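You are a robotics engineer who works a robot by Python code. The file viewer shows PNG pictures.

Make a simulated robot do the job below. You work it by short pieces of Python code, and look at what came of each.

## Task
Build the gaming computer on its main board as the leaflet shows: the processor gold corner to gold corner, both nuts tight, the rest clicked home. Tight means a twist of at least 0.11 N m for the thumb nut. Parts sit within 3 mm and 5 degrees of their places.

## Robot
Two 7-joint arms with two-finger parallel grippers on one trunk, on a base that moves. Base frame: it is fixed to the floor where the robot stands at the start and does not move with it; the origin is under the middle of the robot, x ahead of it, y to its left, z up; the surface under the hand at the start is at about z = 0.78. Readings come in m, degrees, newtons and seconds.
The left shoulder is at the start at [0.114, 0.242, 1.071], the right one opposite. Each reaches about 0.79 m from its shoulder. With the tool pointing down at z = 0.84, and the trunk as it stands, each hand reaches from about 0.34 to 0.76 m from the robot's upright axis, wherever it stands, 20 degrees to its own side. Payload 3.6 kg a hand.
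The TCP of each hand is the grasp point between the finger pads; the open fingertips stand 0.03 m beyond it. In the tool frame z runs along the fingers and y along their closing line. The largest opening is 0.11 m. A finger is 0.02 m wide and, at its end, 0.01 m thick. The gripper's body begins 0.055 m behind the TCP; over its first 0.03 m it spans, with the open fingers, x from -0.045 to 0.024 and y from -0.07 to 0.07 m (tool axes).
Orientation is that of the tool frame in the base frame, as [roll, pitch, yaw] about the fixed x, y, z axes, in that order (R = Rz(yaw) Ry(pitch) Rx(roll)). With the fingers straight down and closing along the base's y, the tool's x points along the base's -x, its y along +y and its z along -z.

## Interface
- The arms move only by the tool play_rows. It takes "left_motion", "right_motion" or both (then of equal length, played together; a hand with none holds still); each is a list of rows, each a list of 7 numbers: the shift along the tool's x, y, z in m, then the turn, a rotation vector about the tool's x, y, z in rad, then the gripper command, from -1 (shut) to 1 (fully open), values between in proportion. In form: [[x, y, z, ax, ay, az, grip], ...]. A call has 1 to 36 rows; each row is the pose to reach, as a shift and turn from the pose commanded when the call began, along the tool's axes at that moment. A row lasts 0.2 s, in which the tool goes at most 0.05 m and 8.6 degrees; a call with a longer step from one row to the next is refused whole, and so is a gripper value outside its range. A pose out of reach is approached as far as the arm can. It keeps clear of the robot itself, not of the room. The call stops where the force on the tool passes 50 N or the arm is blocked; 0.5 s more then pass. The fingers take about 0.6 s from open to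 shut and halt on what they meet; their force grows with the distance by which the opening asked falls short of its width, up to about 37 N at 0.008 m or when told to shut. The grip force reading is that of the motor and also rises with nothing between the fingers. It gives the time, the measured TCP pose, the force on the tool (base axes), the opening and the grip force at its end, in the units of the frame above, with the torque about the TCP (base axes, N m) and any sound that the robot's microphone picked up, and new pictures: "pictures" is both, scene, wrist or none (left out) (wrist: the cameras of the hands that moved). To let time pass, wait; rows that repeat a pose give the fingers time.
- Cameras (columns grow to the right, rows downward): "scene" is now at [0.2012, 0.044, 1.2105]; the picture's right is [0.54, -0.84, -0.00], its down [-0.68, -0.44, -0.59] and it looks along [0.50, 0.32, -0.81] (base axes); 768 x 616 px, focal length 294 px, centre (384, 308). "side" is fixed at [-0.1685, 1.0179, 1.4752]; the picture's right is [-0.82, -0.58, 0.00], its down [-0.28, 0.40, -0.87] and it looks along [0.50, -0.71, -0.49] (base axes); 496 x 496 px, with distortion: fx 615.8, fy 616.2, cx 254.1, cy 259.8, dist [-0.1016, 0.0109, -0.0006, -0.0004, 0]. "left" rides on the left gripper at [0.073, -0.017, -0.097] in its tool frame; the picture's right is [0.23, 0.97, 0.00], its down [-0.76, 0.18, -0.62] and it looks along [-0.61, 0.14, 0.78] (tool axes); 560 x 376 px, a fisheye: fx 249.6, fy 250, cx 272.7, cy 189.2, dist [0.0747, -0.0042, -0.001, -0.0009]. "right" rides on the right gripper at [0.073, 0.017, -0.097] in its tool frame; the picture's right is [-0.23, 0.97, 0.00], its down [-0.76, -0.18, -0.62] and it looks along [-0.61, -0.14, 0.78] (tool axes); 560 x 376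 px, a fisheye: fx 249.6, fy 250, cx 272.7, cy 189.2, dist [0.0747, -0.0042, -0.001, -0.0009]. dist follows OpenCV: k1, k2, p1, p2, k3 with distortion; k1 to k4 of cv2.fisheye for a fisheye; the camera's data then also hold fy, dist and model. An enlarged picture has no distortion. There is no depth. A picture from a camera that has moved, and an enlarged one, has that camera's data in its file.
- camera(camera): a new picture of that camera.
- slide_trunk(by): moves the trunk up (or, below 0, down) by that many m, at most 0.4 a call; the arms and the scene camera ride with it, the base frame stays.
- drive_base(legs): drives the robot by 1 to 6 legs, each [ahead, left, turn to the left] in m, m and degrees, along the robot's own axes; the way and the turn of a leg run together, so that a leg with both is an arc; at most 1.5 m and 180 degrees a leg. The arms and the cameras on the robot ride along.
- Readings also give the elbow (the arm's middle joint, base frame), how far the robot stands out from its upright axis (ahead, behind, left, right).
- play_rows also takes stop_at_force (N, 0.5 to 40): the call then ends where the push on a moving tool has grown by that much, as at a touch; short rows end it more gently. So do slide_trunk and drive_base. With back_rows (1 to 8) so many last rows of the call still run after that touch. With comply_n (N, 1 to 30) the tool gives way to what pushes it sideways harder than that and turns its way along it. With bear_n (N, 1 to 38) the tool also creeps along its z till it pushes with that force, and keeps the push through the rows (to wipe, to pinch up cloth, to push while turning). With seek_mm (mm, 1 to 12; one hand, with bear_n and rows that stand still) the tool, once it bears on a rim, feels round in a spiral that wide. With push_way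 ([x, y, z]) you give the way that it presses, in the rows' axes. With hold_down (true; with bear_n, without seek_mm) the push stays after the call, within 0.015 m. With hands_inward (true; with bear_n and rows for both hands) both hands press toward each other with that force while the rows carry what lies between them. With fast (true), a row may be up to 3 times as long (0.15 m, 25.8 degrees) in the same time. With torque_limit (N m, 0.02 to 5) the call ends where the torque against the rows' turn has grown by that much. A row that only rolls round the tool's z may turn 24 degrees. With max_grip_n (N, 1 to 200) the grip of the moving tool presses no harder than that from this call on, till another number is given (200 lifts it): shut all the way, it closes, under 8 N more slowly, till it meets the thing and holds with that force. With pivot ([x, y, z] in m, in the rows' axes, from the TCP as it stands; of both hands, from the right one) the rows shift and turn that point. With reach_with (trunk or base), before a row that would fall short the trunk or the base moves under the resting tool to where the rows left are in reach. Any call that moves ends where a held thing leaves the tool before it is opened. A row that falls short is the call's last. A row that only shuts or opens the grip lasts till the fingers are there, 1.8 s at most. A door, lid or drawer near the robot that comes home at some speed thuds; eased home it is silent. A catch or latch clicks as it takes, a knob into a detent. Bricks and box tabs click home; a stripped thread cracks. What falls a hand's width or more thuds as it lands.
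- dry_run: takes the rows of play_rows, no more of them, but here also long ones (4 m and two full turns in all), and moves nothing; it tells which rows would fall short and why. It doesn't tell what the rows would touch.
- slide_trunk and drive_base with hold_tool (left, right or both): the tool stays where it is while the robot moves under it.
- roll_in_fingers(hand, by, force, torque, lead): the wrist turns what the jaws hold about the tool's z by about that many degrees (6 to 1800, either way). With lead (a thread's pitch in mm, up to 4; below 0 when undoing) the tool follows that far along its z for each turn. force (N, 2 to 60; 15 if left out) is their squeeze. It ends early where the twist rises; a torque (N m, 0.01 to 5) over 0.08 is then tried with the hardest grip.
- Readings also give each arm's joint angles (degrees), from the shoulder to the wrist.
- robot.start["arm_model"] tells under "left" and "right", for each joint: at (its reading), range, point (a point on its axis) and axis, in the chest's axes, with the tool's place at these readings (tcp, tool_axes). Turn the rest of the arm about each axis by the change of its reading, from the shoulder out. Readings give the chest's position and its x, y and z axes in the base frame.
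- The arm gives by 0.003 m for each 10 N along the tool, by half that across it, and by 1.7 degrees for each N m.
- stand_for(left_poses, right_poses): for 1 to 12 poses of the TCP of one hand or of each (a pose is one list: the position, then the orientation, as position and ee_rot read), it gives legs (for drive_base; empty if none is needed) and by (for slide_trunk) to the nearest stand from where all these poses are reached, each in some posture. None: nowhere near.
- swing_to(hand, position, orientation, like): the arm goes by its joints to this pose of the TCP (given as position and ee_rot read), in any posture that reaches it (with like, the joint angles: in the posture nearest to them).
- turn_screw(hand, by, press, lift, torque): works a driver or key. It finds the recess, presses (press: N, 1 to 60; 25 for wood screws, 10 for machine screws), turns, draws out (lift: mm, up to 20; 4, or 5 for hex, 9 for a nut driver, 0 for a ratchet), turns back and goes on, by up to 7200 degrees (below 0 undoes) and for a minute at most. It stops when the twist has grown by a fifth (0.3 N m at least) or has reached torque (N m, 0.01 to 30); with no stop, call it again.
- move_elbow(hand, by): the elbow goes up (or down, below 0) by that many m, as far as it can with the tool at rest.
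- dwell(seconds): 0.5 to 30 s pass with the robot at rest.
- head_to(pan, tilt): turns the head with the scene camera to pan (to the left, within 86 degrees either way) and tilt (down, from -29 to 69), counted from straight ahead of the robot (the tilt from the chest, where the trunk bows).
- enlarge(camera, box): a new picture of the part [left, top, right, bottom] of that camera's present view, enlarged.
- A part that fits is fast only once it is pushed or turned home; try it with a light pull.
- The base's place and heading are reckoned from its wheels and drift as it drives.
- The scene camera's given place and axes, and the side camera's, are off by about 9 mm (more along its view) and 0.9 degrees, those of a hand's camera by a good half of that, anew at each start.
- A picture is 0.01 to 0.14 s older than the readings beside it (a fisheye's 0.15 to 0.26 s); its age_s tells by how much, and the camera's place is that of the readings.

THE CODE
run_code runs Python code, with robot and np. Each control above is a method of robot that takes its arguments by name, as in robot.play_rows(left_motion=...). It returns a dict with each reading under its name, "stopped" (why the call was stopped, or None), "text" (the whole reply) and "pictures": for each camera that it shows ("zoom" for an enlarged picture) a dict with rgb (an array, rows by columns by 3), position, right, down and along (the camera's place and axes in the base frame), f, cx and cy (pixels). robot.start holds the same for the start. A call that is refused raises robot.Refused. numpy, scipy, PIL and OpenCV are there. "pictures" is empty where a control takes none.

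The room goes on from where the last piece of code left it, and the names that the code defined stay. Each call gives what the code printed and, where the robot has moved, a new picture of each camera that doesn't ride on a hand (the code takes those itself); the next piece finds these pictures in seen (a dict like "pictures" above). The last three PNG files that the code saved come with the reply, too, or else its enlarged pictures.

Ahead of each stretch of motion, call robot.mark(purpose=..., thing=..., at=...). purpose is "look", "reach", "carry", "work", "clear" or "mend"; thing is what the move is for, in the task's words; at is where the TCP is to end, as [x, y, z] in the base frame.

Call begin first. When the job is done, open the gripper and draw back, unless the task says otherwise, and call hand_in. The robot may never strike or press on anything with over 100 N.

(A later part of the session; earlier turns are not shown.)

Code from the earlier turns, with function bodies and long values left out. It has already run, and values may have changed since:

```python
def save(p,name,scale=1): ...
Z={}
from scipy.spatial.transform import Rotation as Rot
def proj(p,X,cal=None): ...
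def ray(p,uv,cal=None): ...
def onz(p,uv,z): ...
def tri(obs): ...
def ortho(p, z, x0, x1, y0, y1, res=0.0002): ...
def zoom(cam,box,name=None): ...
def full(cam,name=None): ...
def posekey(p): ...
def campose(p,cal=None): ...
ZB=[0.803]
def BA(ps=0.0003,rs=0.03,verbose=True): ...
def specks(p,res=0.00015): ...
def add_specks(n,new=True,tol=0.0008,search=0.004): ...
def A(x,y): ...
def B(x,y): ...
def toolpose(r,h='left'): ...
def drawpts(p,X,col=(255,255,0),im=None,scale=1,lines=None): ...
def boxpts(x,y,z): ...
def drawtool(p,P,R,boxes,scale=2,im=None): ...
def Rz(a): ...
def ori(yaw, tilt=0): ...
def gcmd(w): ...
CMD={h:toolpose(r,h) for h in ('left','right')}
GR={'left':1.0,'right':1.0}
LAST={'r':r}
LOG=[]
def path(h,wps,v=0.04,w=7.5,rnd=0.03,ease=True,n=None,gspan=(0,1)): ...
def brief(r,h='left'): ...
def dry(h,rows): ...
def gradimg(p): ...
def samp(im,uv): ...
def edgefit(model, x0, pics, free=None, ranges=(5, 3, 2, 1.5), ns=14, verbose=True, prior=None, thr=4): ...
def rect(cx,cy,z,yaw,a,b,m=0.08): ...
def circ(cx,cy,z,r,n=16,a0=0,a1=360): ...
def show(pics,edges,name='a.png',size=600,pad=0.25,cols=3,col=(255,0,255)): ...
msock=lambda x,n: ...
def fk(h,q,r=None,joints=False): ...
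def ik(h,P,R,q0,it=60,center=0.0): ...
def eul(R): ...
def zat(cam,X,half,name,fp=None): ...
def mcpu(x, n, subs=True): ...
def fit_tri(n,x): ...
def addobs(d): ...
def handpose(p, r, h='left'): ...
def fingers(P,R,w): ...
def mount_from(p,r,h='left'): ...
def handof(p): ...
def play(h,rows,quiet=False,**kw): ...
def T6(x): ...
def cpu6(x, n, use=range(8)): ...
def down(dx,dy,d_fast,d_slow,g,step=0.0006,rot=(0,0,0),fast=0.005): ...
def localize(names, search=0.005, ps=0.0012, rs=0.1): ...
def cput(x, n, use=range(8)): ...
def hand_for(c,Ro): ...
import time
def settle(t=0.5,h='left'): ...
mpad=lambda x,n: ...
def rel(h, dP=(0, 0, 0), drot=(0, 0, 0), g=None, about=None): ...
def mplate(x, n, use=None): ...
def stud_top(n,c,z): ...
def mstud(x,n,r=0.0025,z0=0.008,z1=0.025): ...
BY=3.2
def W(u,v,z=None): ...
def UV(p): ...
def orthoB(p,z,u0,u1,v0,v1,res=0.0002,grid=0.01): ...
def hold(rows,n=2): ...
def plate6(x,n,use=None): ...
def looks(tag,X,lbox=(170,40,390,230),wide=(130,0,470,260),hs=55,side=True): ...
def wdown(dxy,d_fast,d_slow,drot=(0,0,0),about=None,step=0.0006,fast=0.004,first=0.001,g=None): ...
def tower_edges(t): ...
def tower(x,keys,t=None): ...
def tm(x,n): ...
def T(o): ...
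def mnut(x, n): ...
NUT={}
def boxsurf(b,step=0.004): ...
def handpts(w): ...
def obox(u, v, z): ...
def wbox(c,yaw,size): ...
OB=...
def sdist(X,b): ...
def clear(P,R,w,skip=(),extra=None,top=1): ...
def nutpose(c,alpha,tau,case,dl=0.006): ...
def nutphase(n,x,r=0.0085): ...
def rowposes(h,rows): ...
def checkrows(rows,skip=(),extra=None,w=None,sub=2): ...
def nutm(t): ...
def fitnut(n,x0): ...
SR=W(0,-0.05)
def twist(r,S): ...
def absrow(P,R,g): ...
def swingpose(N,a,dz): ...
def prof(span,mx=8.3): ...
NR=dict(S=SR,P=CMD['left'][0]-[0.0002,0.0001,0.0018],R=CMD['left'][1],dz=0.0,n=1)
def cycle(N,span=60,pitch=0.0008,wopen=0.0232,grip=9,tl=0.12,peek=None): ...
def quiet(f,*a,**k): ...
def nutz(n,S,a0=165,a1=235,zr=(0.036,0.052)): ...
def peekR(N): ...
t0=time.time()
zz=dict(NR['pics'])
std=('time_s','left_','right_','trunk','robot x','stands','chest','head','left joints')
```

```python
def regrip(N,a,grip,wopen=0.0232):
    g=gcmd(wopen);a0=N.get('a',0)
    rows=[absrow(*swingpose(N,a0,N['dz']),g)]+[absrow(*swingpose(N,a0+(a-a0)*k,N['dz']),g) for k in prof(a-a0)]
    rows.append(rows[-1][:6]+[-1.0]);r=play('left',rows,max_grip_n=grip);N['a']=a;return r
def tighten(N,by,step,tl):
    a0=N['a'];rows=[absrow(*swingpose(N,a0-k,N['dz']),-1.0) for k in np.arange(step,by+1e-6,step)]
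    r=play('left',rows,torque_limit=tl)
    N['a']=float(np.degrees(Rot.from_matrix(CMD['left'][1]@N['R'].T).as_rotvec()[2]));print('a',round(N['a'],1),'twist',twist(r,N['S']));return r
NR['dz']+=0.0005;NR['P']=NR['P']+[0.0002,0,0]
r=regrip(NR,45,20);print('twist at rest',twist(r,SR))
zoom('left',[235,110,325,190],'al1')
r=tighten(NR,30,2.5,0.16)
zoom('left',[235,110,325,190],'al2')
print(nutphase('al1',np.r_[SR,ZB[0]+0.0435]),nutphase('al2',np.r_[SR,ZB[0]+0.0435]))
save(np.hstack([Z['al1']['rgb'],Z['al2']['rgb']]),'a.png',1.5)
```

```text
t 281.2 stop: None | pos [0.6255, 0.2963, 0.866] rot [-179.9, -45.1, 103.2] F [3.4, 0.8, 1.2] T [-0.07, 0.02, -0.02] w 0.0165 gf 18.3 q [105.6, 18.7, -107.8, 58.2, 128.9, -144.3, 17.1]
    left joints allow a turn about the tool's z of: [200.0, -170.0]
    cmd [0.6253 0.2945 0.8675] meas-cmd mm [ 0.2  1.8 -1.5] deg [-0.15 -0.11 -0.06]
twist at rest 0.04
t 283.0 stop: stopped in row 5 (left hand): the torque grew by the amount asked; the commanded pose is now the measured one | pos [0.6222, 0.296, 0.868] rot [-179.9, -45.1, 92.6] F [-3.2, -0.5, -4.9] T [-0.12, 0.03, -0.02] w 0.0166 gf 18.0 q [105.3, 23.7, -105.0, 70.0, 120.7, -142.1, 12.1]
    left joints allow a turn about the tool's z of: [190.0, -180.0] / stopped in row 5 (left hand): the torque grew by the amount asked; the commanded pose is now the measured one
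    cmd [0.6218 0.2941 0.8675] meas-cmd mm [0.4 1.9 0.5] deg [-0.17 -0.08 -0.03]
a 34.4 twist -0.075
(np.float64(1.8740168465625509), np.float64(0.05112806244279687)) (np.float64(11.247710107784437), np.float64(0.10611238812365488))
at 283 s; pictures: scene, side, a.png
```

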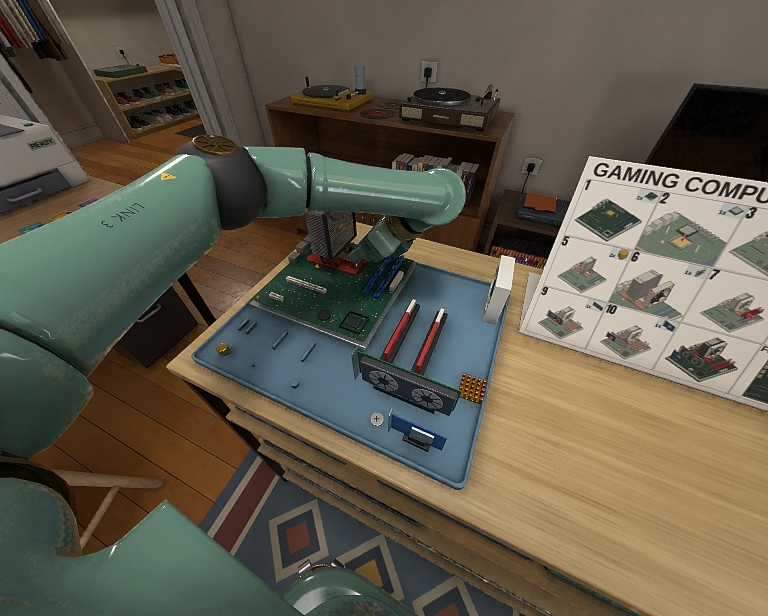

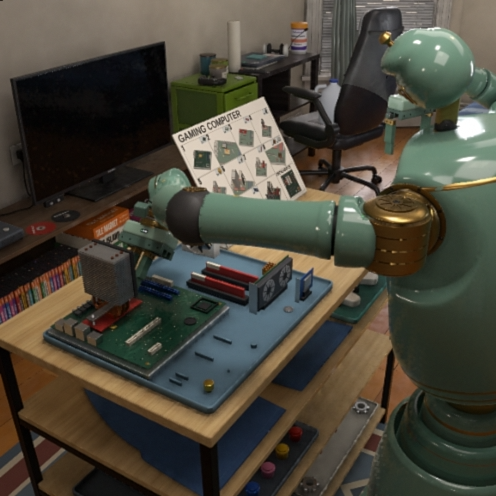

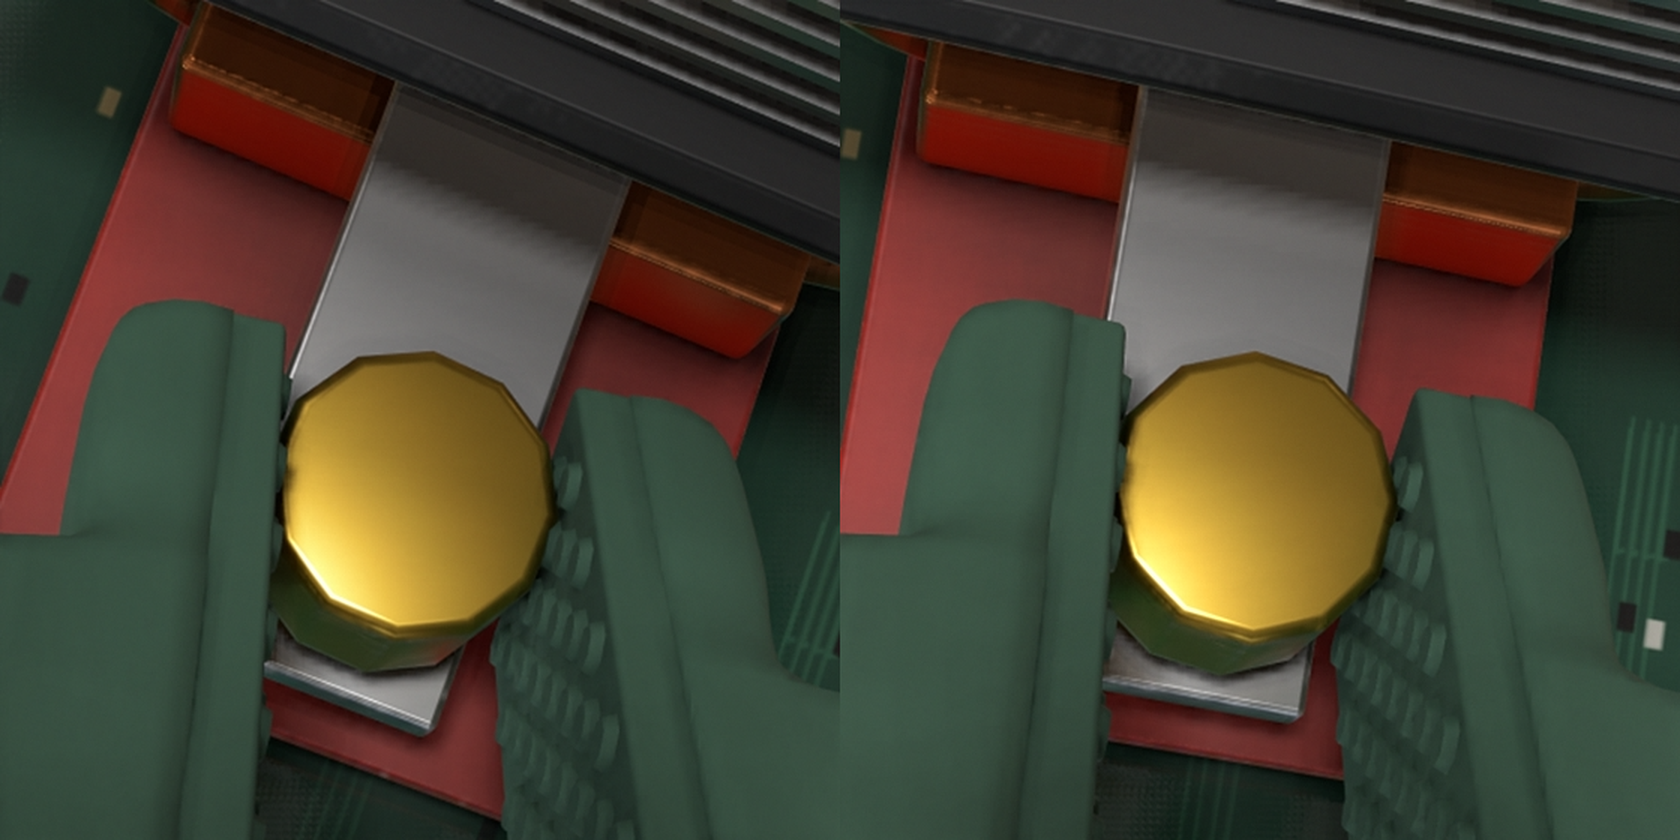

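```python
r=play('left',[rel('left',(-0.0004,0,-0.002),g=-1.0)]*3,max_grip_n=200);print('twist',twist(r,SR))
Ph,Rh=looks('am',W(0,-0.05,0.85),lbox=(235,110,325,190),wide=(130,60,480,260),hs=50,side=False)
CMD['left']=(Ph,Rh)
def twist(r,S):
    F=np.array(r.get('left_mean force',r['left_contact_force']));Tq=np.array(r['left_wrist_torque']);p=CMD['left'][0]-np.r_[S,0]
    return round(float(Tq[2]+p[0]*F[1]-p[1]*F[0]),3)
def stepturn(S,deg):
    r=play('left',[rel('left',(0,0,0),(0,0,-deg*k),about=np.r_[S,0.85]) for k in(0.5,1,1)],quiet=True)
    ex=[s for s in r['text'].split('\n') if s and not s.startswith(std)]
    print('t',r['time_s'],'F',r['left_contact_force'],r.get('left_mean force'),'T',r['left_wrist_torque'],'twist',twist(r,S),'w',r['left_gripper_width'],r['left_grip_force'],ex);return r,twist(r,S)
for i in range(4):
    r,tw=stepturn(SR,2.5)
    if tw>0.16: break
zoom('left',[235,110,325,190],'am5')
save(np.hstack([Z['am1']['rgb'],Z['am5']['rgb']]),'a.png',1.5)
```

```text
t 283.9 stop: None | pos [0.6222, 0.2959, 0.8679] rot [-179.9, -45.2, 92.6] F [0.3, 1.8, -0.1] T [0.01, 0.02, -0.17] w 0.0166 gf 36.9 q [105.2, 23.6, -105.1, 69.8, 120.8, -142.2, 12.2]
    left joints allow a turn about the tool's z of: [190.0, -180.0] / left_mean force: [0.72, 0.65, -0.25]
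    cmd [0.6214 0.2941 0.8655] meas-cmd mm [0.8 1.8 2.4] deg [-0.07 -0.07 -0.03]
twist -0.157
am1 no match
am2 23 matched 23 shift mm [-0.52  0.97]
localized ['am1', 'am2'] [-0.55 -1.02 -0.05] [-0.032  0.047  0.154] rms 0.06
am3 51 matched 49 shift mm [-0.34  0.03]
localized ['am3'] [ 0.08  0.22 -0.25] [ 0.005 -0.021 -0.035] rms 0.06
hand [0.6216 0.2955 0.8682] hand-cmd [0.19 1.4  2.68] [-0.06 -0.14 -0.15]
t 284.5 F [1.3, 1.4, -0.2] None T [0.0, 0.0, 0.14] twist 0.162 w 0.0166 36.7 []
at 285 s; pictures: scene, side, a.png
```

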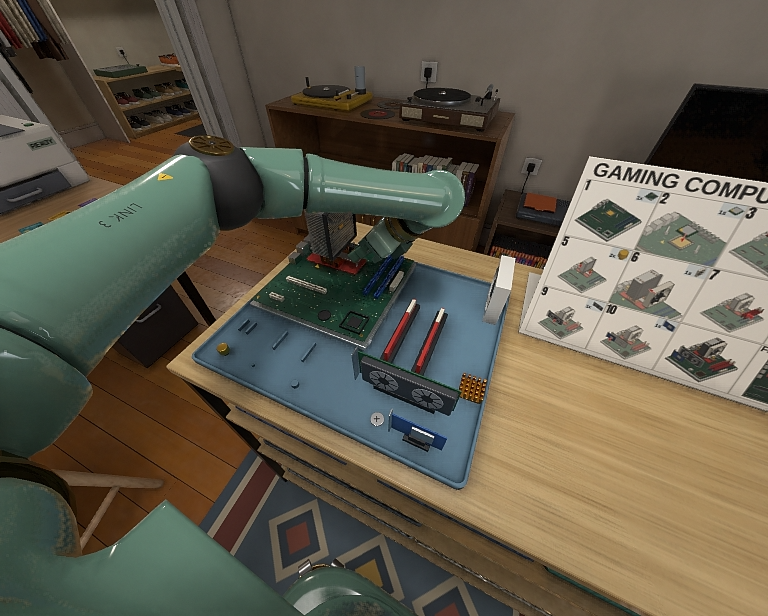

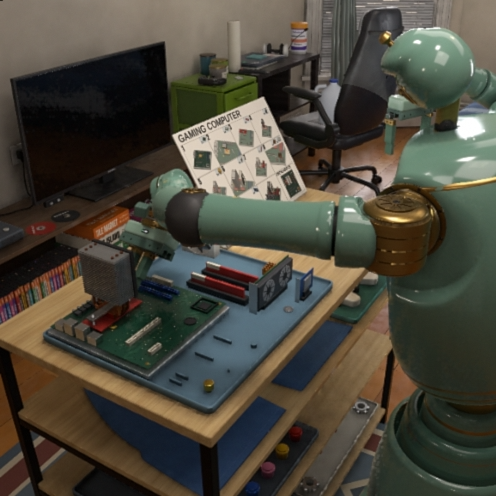

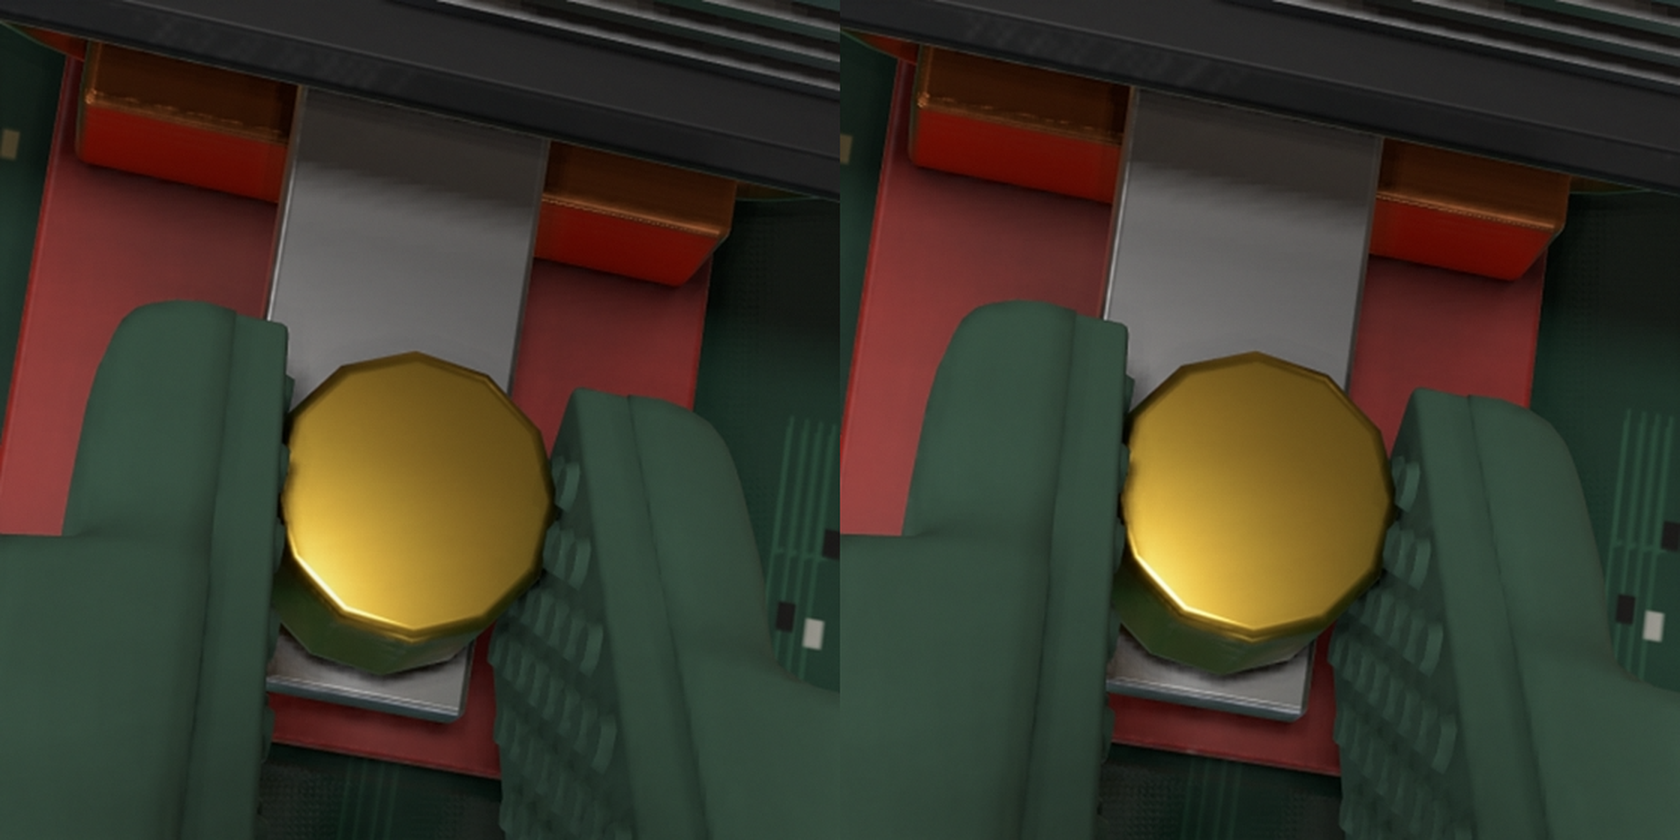

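```python
def nutangle(n,S,z):
    # direction of a corner of the nut's top, from its outline, in the board-fixed frame
    p=Z[n];im=gradimg(p);best=None
    def model(x,n):
        an=np.radians(x[2]+30*np.arange(13));c=np.c_[x[0]+x[3]*np.cos(an),x[1]+x[3]*np.sin(an),np.full(13,z)]
        return [(c[i]*.85+c[i+1]*.15,c[i]*.15+c[i+1]*.85) for i in range(12)]
    sc=[]
    cen=edgefit(lambda x,n:circ(x[0],x[1],z,0.0082,12),list(S),[n],ranges=(8,5,3),ns=4,verbose=False)
    an=np.radians(np.arange(0,360,1.0));rr=np.arange(0.0066,0.0094,0.00003)
    X=np.stack([cen[0]+np.cos(an)[:,None]*rr,cen[1]+np.sin(an)[:,None]*rr,np.full((360,len(rr)),z)],-1)
    g=np.linalg.norm(np.gradient(samp(im,proj(p,X)),axis=1),axis=2);g/=g.max(1,keepdims=True)
    for ph in np.arange(0,30,0.25):
        k=np.cos(np.radians(15))/np.cos(np.radians((np.degrees(an)-ph)%30-15))
        s=max(np.mean([np.interp(r0*k[i],rr,g[i]) for i in range(0,360,2)]) for r0 in np.arange(0.0076,0.0091,0.00005));sc.append(s)
    return float(np.arange(0,30,0.25)[np.argmax(sc)])
for i in range(2):
    r=robot.dwell(seconds=0.5);LAST['r']=r;print(r['left_mean force'],r['left_wrist_torque'],twist(r,SR))
Ph,Rh=looks('an',W(0,-0.05,0.85),lbox=(235,110,325,190),wide=(130,60,480,260),hs=50,side=False)
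for n in('ak1','al1','al2','am1','am5','an1'): print(n,nutangle(n,SR,ZB[0]+0.0435),'hand yaw',round(eul(handof(Z[n])[1])[2],2))
save(np.hstack([Z['am1']['rgb'],Z['an1']['rgb']]),'a.png',1.5)
```

```text
[1.65, 1.53, -0.06] [0.03, 0.01, 0.15] 0.179
[1.72, 1.74, 0.4] [0.03, -0.01, 0.08] 0.11
an1 no match
an2 23 matched 23 shift mm [0.08 0.64]
localized ['an1', 'an2'] [ 0.37 -0.37 -0.62] [0.012 0.008 0.006] rms 0.06
an3 49 matched 48 shift mm [-0.04 -0.03]
localized ['an3'] [ 0.07  0.23 -0.26] [ 0.003 -0.02  -0.035] rms 0.06
hand [0.621  0.2954 0.8683] hand-cmd [ 0.15 -0.08  0.06] [0.07 0.02 0.7 ]
ak1 14.75 hand yaw 58.99
al1 18.0 hand yaw 103.34
al2 11.0 hand yaw 92.44
am1 11.0 hand yaw 92.55
am5 9.25 hand yaw 90.85
an1 9.0 hand yaw 90.74
at 286 s; pictures: scene, side, a.png
```

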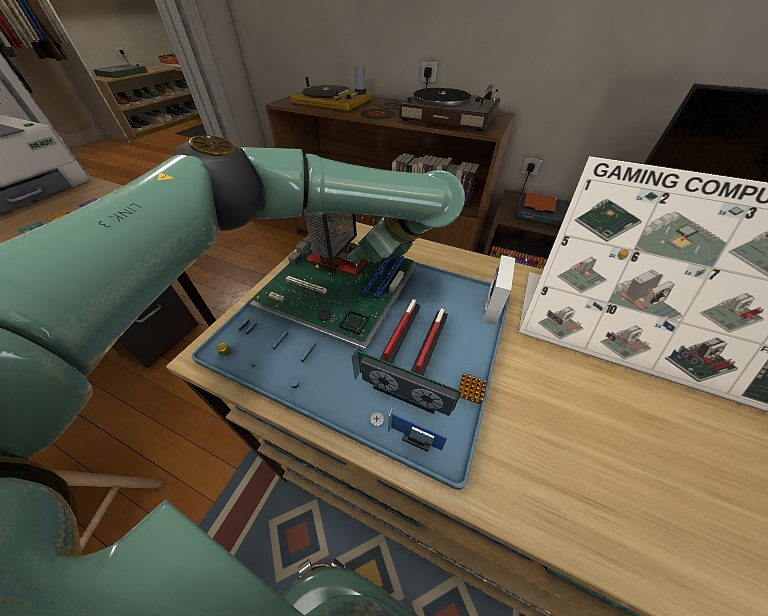

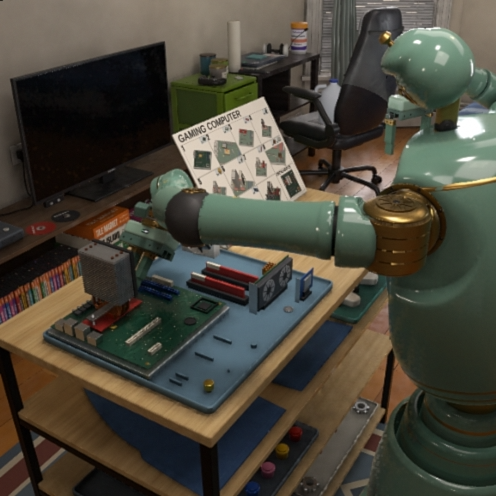

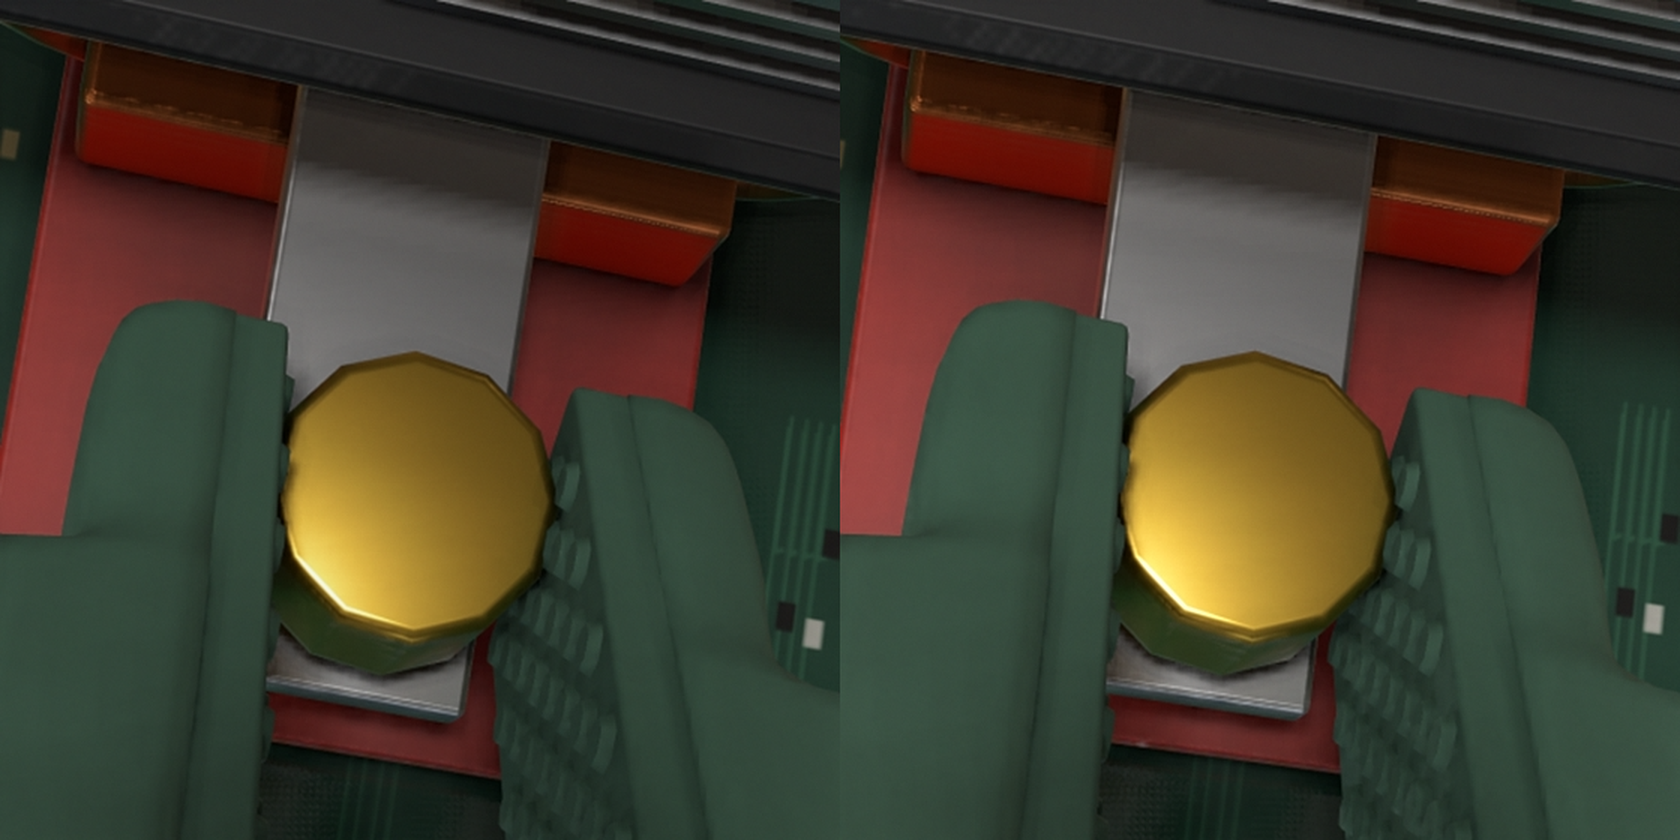

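```python
r,tw=stepturn(SR,4.0)
tws=[tw]
for i in range(2):
    r=robot.dwell(seconds=0.5);LAST['r']=r;tws.append(twist(r,SR))
print(tws,np.mean(tws),[s for s in r['text'].split('\n') if s and not s.startswith(std)])
Ph,Rh=looks('ao',W(0,-0.05,0.85),lbox=(235,110,325,190),wide=(130,60,480,260),hs=50,side=False)
print(nutangle('ao1',SR,ZB[0]+0.0435),eul(Rh)[2])
qn=np.array(r['left_joint angles'])
for al in(60,75,85,93,100,120,140,153,160):
    P,R=nutpose(W(0,0.05,ZB[0]+0.0415),al+BY,45,'A',0.005);q,e,el=ik('left',P,R,[90,70,-85,70,130,-100,-30],it=60,center=0.2)
    print(al,clear(P,R,0.0232,skip=[('tips','bar')],top=2),np.round(q),round(e,4),np.round(el,2))
```

```text
t 286.3 F [1.7, 1.3, -0.2] None T [-0.01, 0.11, 0.16] twist 0.188 w 0.0166 37.0 []
[0.188, 0.114, 0.139] 0.147 []
ao1 no match
ao2 18 matched 18 shift mm [0.   1.19]
localized ['ao1', 'ao2'] [ 0.15 -1.06 -0.43] [ 0.018  0.034 -0.043] rms 0.06
ao3 47 matched 46 shift mm [-0.44  0.04]
localized ['ao3'] [ 0.    0.22 -0.27] [ 0.    -0.021 -0.036] rms 0.06
hand [0.6197 0.2954 0.8681] hand-cmd [ 0.08 -0.18 -0.08] [ 0.33 -0.09  0.6 ]
6.25 86.72562032670649
60 [(8.5, 'tips', 'fins'), (9.8, 'tips', 'pipes')] [  95.   30.  -36.    8.  163. -164.  -21.] 0.1878 [0.39 0.38 1.05]
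75 [(12.8, 'tips', 'fins'), (14.0, 'tips', 'pipes')] [  94.   32.  -22.    9.  158. -164.  -24.] 0.1514 [0.38 0.4  1.05]
85 [(16.2, 'tips', 'fins'), (17.5, 'tips', 'pipes')] [  93.   32.    5.    8.   98. -145.  -60.] 0.0037 [0.38 0.41 1.05]
93 [(17.0, 'tips', 'fins'), (18.2, 'tips', 'io')] [  78.   43.  -27.   38.  138. -133.  -45.] 0.0 [0.34 0.45 0.99]
100 [(14.4, 'tips', 'fins'), (15.7, 'tips', 'pipes')] [  71.   47.  -25.   49.  136. -123.  -41.] 0.0 [0.31 0.46 0.97]
120 [(8.5, 'tips', 'fins'), (9.8, 'tips', 'pipes')] [ 59.  60. -29.  72. 129. -91. -33.] 0.0 [0.25 0.51 0.97]
140 [(5.0, 'tips', 'fins'), (6.3, 'tips', 'pipes')] [ 68.  75. -56.  90. 119. -56. -19.] 0.0 [0.21 0.54 1.02]
153 [(4.3, 'tips', 'fins'), (5.5, 'tips', 'pipes')] [ 76.  78. -68.  98. 100. -46.   5.] 0.0 [0.2  0.54 1.04]
160 [(4.4, 'tips', 'fins'), (5.6, 'tips', 'pipes')] [ 77.  79. -70. 102.  88. -45.  22.] 0.0 [0.2  0.54 1.04]
at 287 s; pictures: scene, side, 382_zoom.png, 383_zoom.png, 384_zoom.png
```

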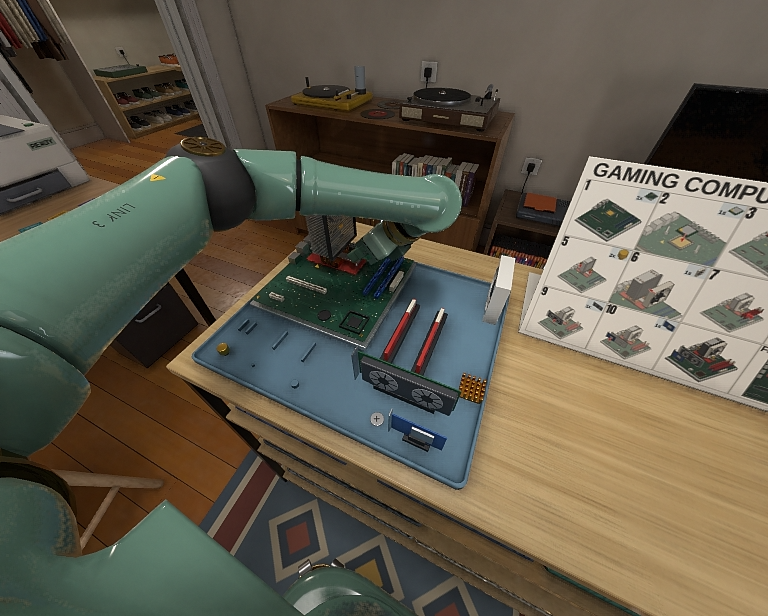

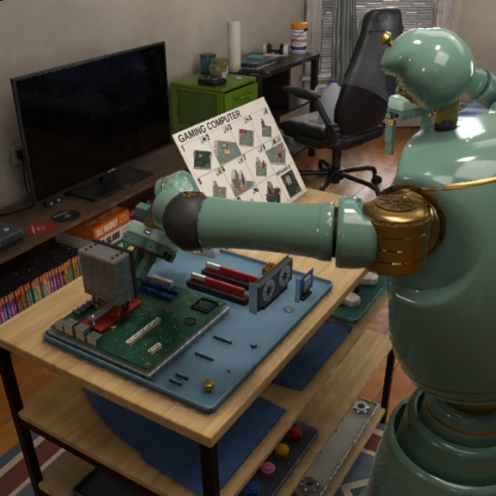

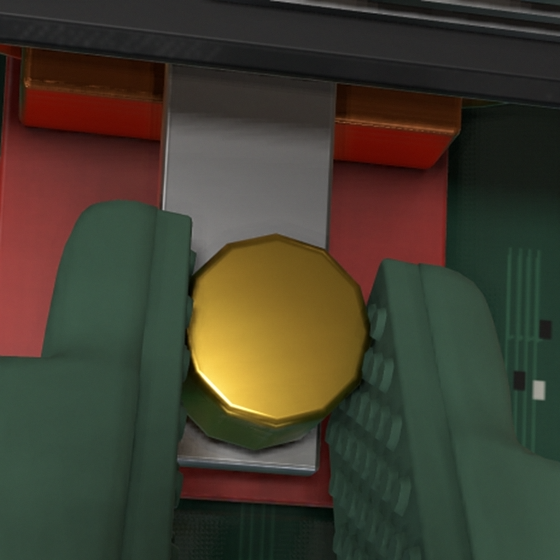

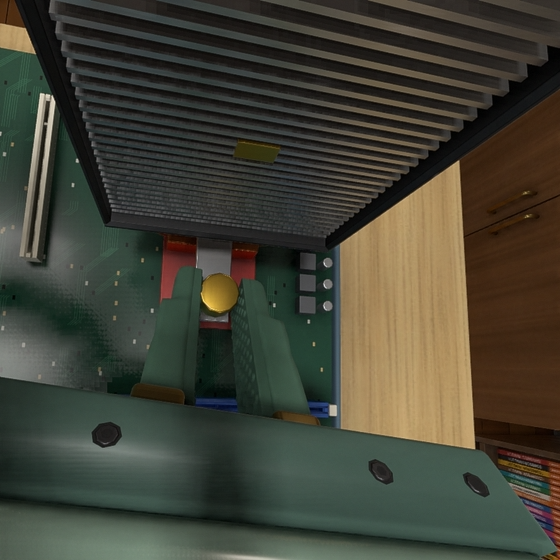

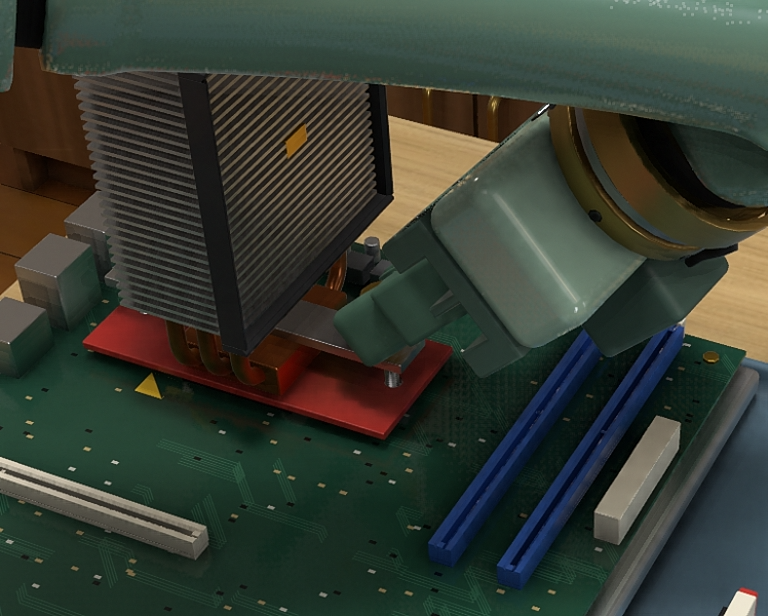

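```python
r=play('left',[rel('left',(0,0,0),(0,0,-a),about=np.r_[SR,0.85]) for a in(1.5,4,6.5,8.5,9,9)],torque_limit=0.15)
tws=[twist(r,SR)]
for i in range(2):
    r=robot.dwell(seconds=0.5);LAST['r']=r;tws.append(twist(r,SR))
print(tws,np.mean(tws),[s for s in r['text'].split('\n') if s and not s.startswith(std)])
Ph,Rh=looks('ap',W(0,-0.05,0.85),lbox=(235,110,325,190),wide=(130,60,480,260),hs=50,side=False)
print(nutangle('ap1',SR,ZB[0]+0.0435),eul(Rh)[2]);save(Z['ap1'],'a.png')
```

```text
t 289.1 stop: stopped in row 5 (left hand): the torque grew by the amount asked; the commanded pose is now the measured one | pos [0.6175, 0.294, 0.8665] rot [-179.7, -45.0, 78.9] F [-2.0, 0.3, -4.4] T [-0.06, 0.07, -0.03] w 0.0166 gf 36.6 q [103.5, 29.6, -101.1, 82.5, 109.9, -139.2, 3.3]
    left joints allow a turn about the tool's z of: [180.0, -180.0] / stopped in row 5 (left hand): the torque grew by the amount asked; the commanded pose is now the measured one
    cmd [0.6175 0.2959 0.8682] meas-cmd mm [-0.  -1.9 -1.7] deg [-0.16  0.24  0.  ]
[-0.065, -0.074, -0.095] -0.078 []
ap1 no match
ap2 17 matched 17 shift mm [0.26 1.45]
localized ['ap1', 'ap2'] [ 0.2  -1.36 -0.14] [0.017 0.019 0.02 ] rms 0.05
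ap3 51 matched 49 shift mm [-0.41 -0.01]
localized ['ap3'] [ 0.06  0.24 -0.22] [ 0.001 -0.02  -0.036] rms 0.06
hand [0.6176 0.2957 0.8684] hand-cmd [ 0.04 -0.23  0.19] [-0.24  0.27  0.14]
0.5 79.02693246561928
at 290 s; pictures: scene, side, a.png
```

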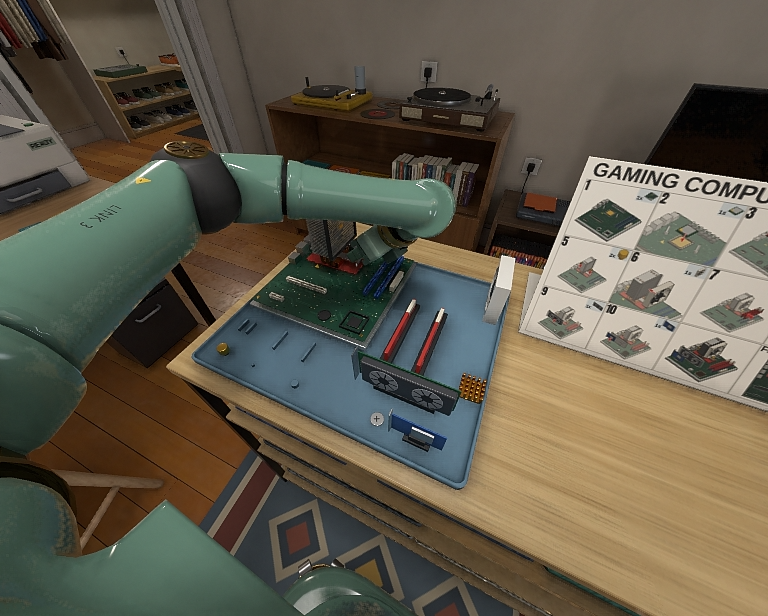

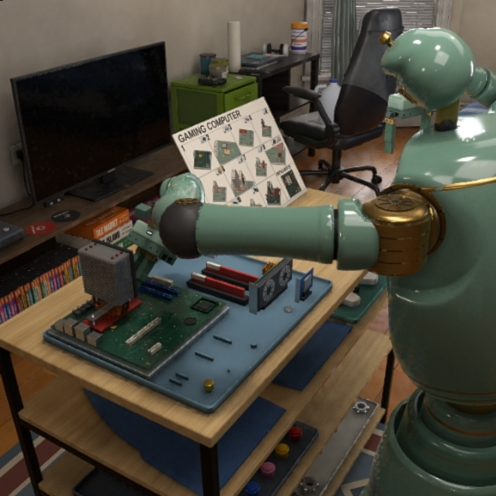

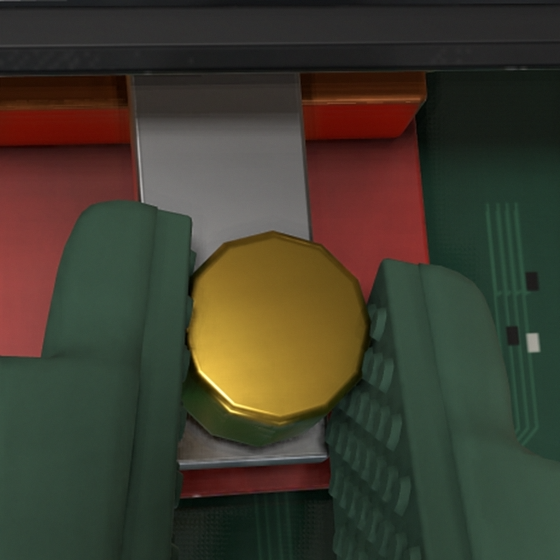

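```python
CMD['left']=(Ph+[0.0002,0,0.0018],Rh)
OB['nutR']=obox((-9,9),(-59,-41),(23,44))
P,R=CMD['left']
for al in(78.2,108.2):
    Pg,Rg=nutpose(list(NUT['nut1'][:2])+[0.8017],al,45,'A',0.005)
    rows=path('left',[(P-R[:,2]*0.045+[0,0,0.01],None,gcmd(0.03)),((0.50,0.29,0.94),ori(-101,-20)),((0.39,0.39,0.92),ori(al-180,25)),(Pg+[0,0,0.055],Rg),(Pg+[0,0,0.022],)],v=0.035,rnd=0.03)
    g0=GR['left'];GR['left']=gcmd(0.026);checkrows(rows,skip=['bar']);GR['left']=g0
    dry('left',rows)
```

```text
17 rows; nearest: [((-3.0, 'tips', 'nutR'), 1.0), ((7.5, 'tips', 'nut1'), 17.0), ((31.8, 'tips', 'collar'), 3.5), ((52.6, 'fingers', 'collar'), 6.5)]
every row is in reach
18 rows; nearest: [((-3.0, 'tips', 'nutR'), 1.0), ((6.9, 'tips', 'nut1'), 18.0), ((31.8, 'tips', 'collar'), 3.5), ((52.3, 'fingers', 'collar'), 6.5)]
every row is in reach
at 290 s; pictures: scene, side
```

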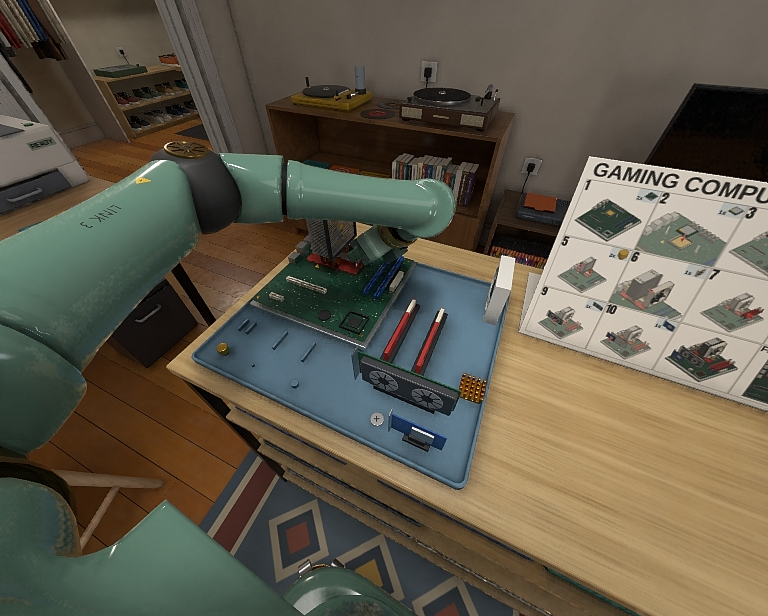

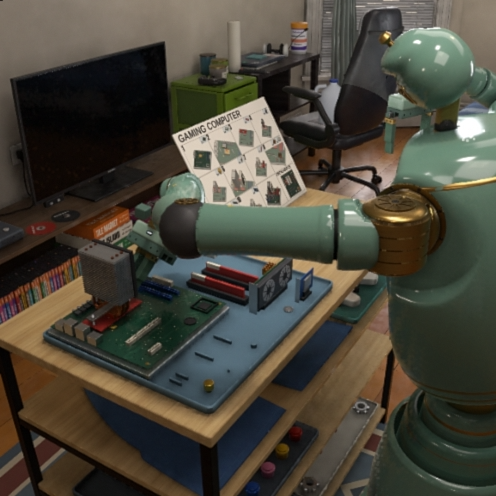

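```python
def longrows(poses): return [absrow(P,R,0.0) for P,R in poses]
for al in(48.2,78.2,108.2):
    Pg,Rg=nutpose(list(NUT['nut1'][:2])+[0.8017],al,45,'A',0.005)
    seq=[(P-R[:,2]*0.045+[0,0,0.01],R),(np.array((0.50,0.29,0.94)),ori(-101,-20)),(np.array((0.39,0.39,0.92)),ori(al-180,25)),(Pg+[0,0,0.055],Rg),(Pg,Rg),(Pg+[0,0,0.07],Rg)]
    seq+=[nutpose(W(-0.06,0.08,0.88),140,45,'A')]+[nutpose(W(0,0.05,0.853),a+BY,45,'A',0.005) for a in(155,125,95,125,155,125,95)]
    seq+=[(W(-0.03,0.1,0.95),ori(-80,30)),(W(-0.08,0.05,1.02),ori(-84)),(np.array((0.6,0.15,1.0)),ori(-84)),(np.array((0.668,0.03,0.87)),ori(-84))]
    print(al,end=' ');dry('left',longrows(seq))
```

```text
48.2 left hand would fall short: row 4, 5, 6, 7 (row 4: joint 5 at its end (1 is at the shoulder); short by 0.032 m and 10.0 degrees; another posture of the arm reaches the last pose; with reach_with the robot looks for a place from which the rows are in reach)
78.2 every row is in reach
108.2 every row is in reach
at 290 s; pictures: scene, side
```

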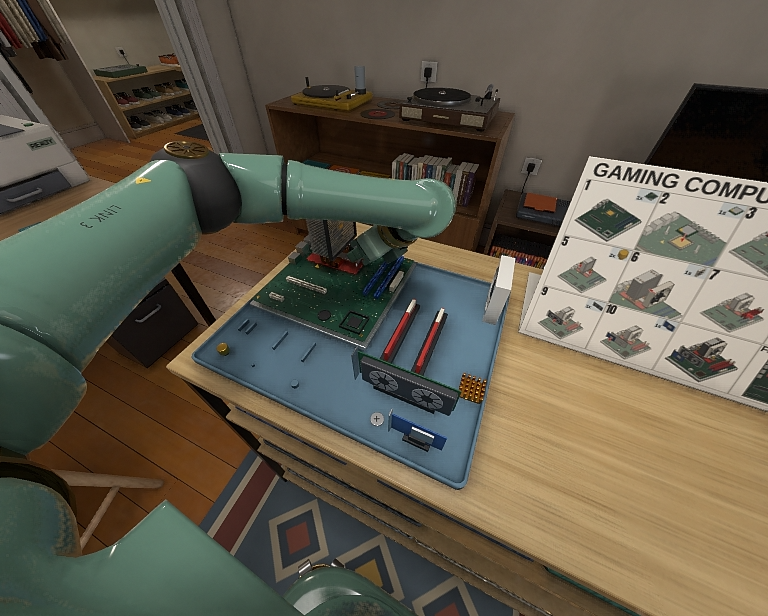

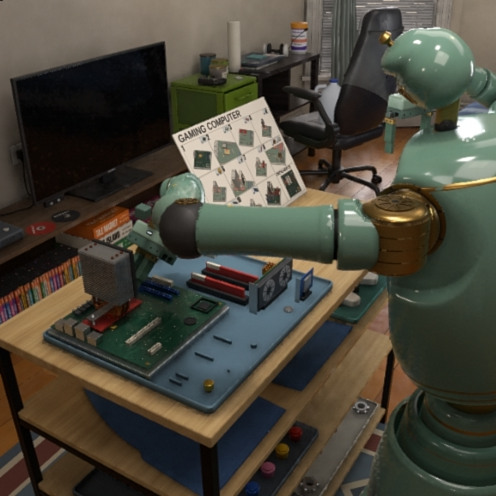

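```python
robot.mark(purpose='clear',thing='thumb nut',at=(P-R[:,2]*0.045+[0,0,0.01]).tolist())
r=play('left',[rel('left',(0,0,-0.001),g=gcmd(0.027))]*2,quiet=True)
P,R=CMD['left'];ALP=108.2
Pg,Rg=nutpose(list(NUT['nut1'][:2])+[0.8017],ALP,45,'A',0.005)
robot.mark(purpose='reach',thing='thumb nut',at=Pg.tolist())
rows=hold(path('left',[(P-R[:,2]*0.045+[0,0,0.01],None,gcmd(0.03)),((0.50,0.29,0.94),ori(-101,-20)),((0.39,0.39,0.92),ori(ALP-180,25)),(Pg+[0,0,0.055],Rg),(Pg+[0,0,0.022],)],v=0.035,rnd=0.03),2)
checkrows(rows,skip=['bar']);r=play('left',rows)
p=full('left','AQ0');save(p,'b.png',2)
zoom('left',[205,80,355,200],'aq1');zat('scene',NUT['nut1'][:3],50,'aq3');zat('side',NUT['nut1'][:3],42,'aq4');zat('scene',W(0,-0.03,0.86),50,'aq5')
localize(['aq5'])
Ph,Rh=handof(Z['aq1']);print((Ph-CMD['left'][0])*1000)
show(['aq1','aq3','aq5'],lambda n:(mnut(NUT['nut1'],n)+fingers(Ph,Rh,0.03)) if n!='aq5' else nutm(np.r_[SR,ZB[0]+0.0435])[:12]+tower(list(W(0,0,ZB[0]+0.008))+[0,0,BY-90],['bar_f']),size=660,pad=0.3)
```

```text
20 rows; nearest: [((2.4, 'tips', 'nutR'), 0.5), ((6.9, 'tips', 'nut1'), 18.0), ((29.5, 'tips', 'collar'), 2.5), ((52.2, 'fingers', 'collar'), 6.5)]
t 296.1 stop: None | pos [0.3373, 0.4281, 0.8401] rot [179.4, 44.5, 107.8] F [1.1, 0.7, -0.1] T [0.03, 0.0, 0.01] w 0.0303 gf 0.1 q [103.9, 112.1, -108.5, 114.4, 150.0, -72.9, -68.0]
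    left joints allow a turn about the tool's z of: [150.0, -260.0] / left_mean force: [0.16, 0.14, -0.41]
    cmd [0.337  0.4264 0.8414] meas-cmd mm [ 0.3  1.7 -1.3] deg [ 0.61 -0.25  0.02]
aq5 48 matched 47 shift mm [-0.42  0.12]
localized ['aq5'] [-0.    0.28 -0.2 ] [ 0.01  -0.023 -0.042] rms 0.05
[ 0.7466  1.4564 -0.3261]
at 296 s; pictures: scene, side, b.png, a.png
```

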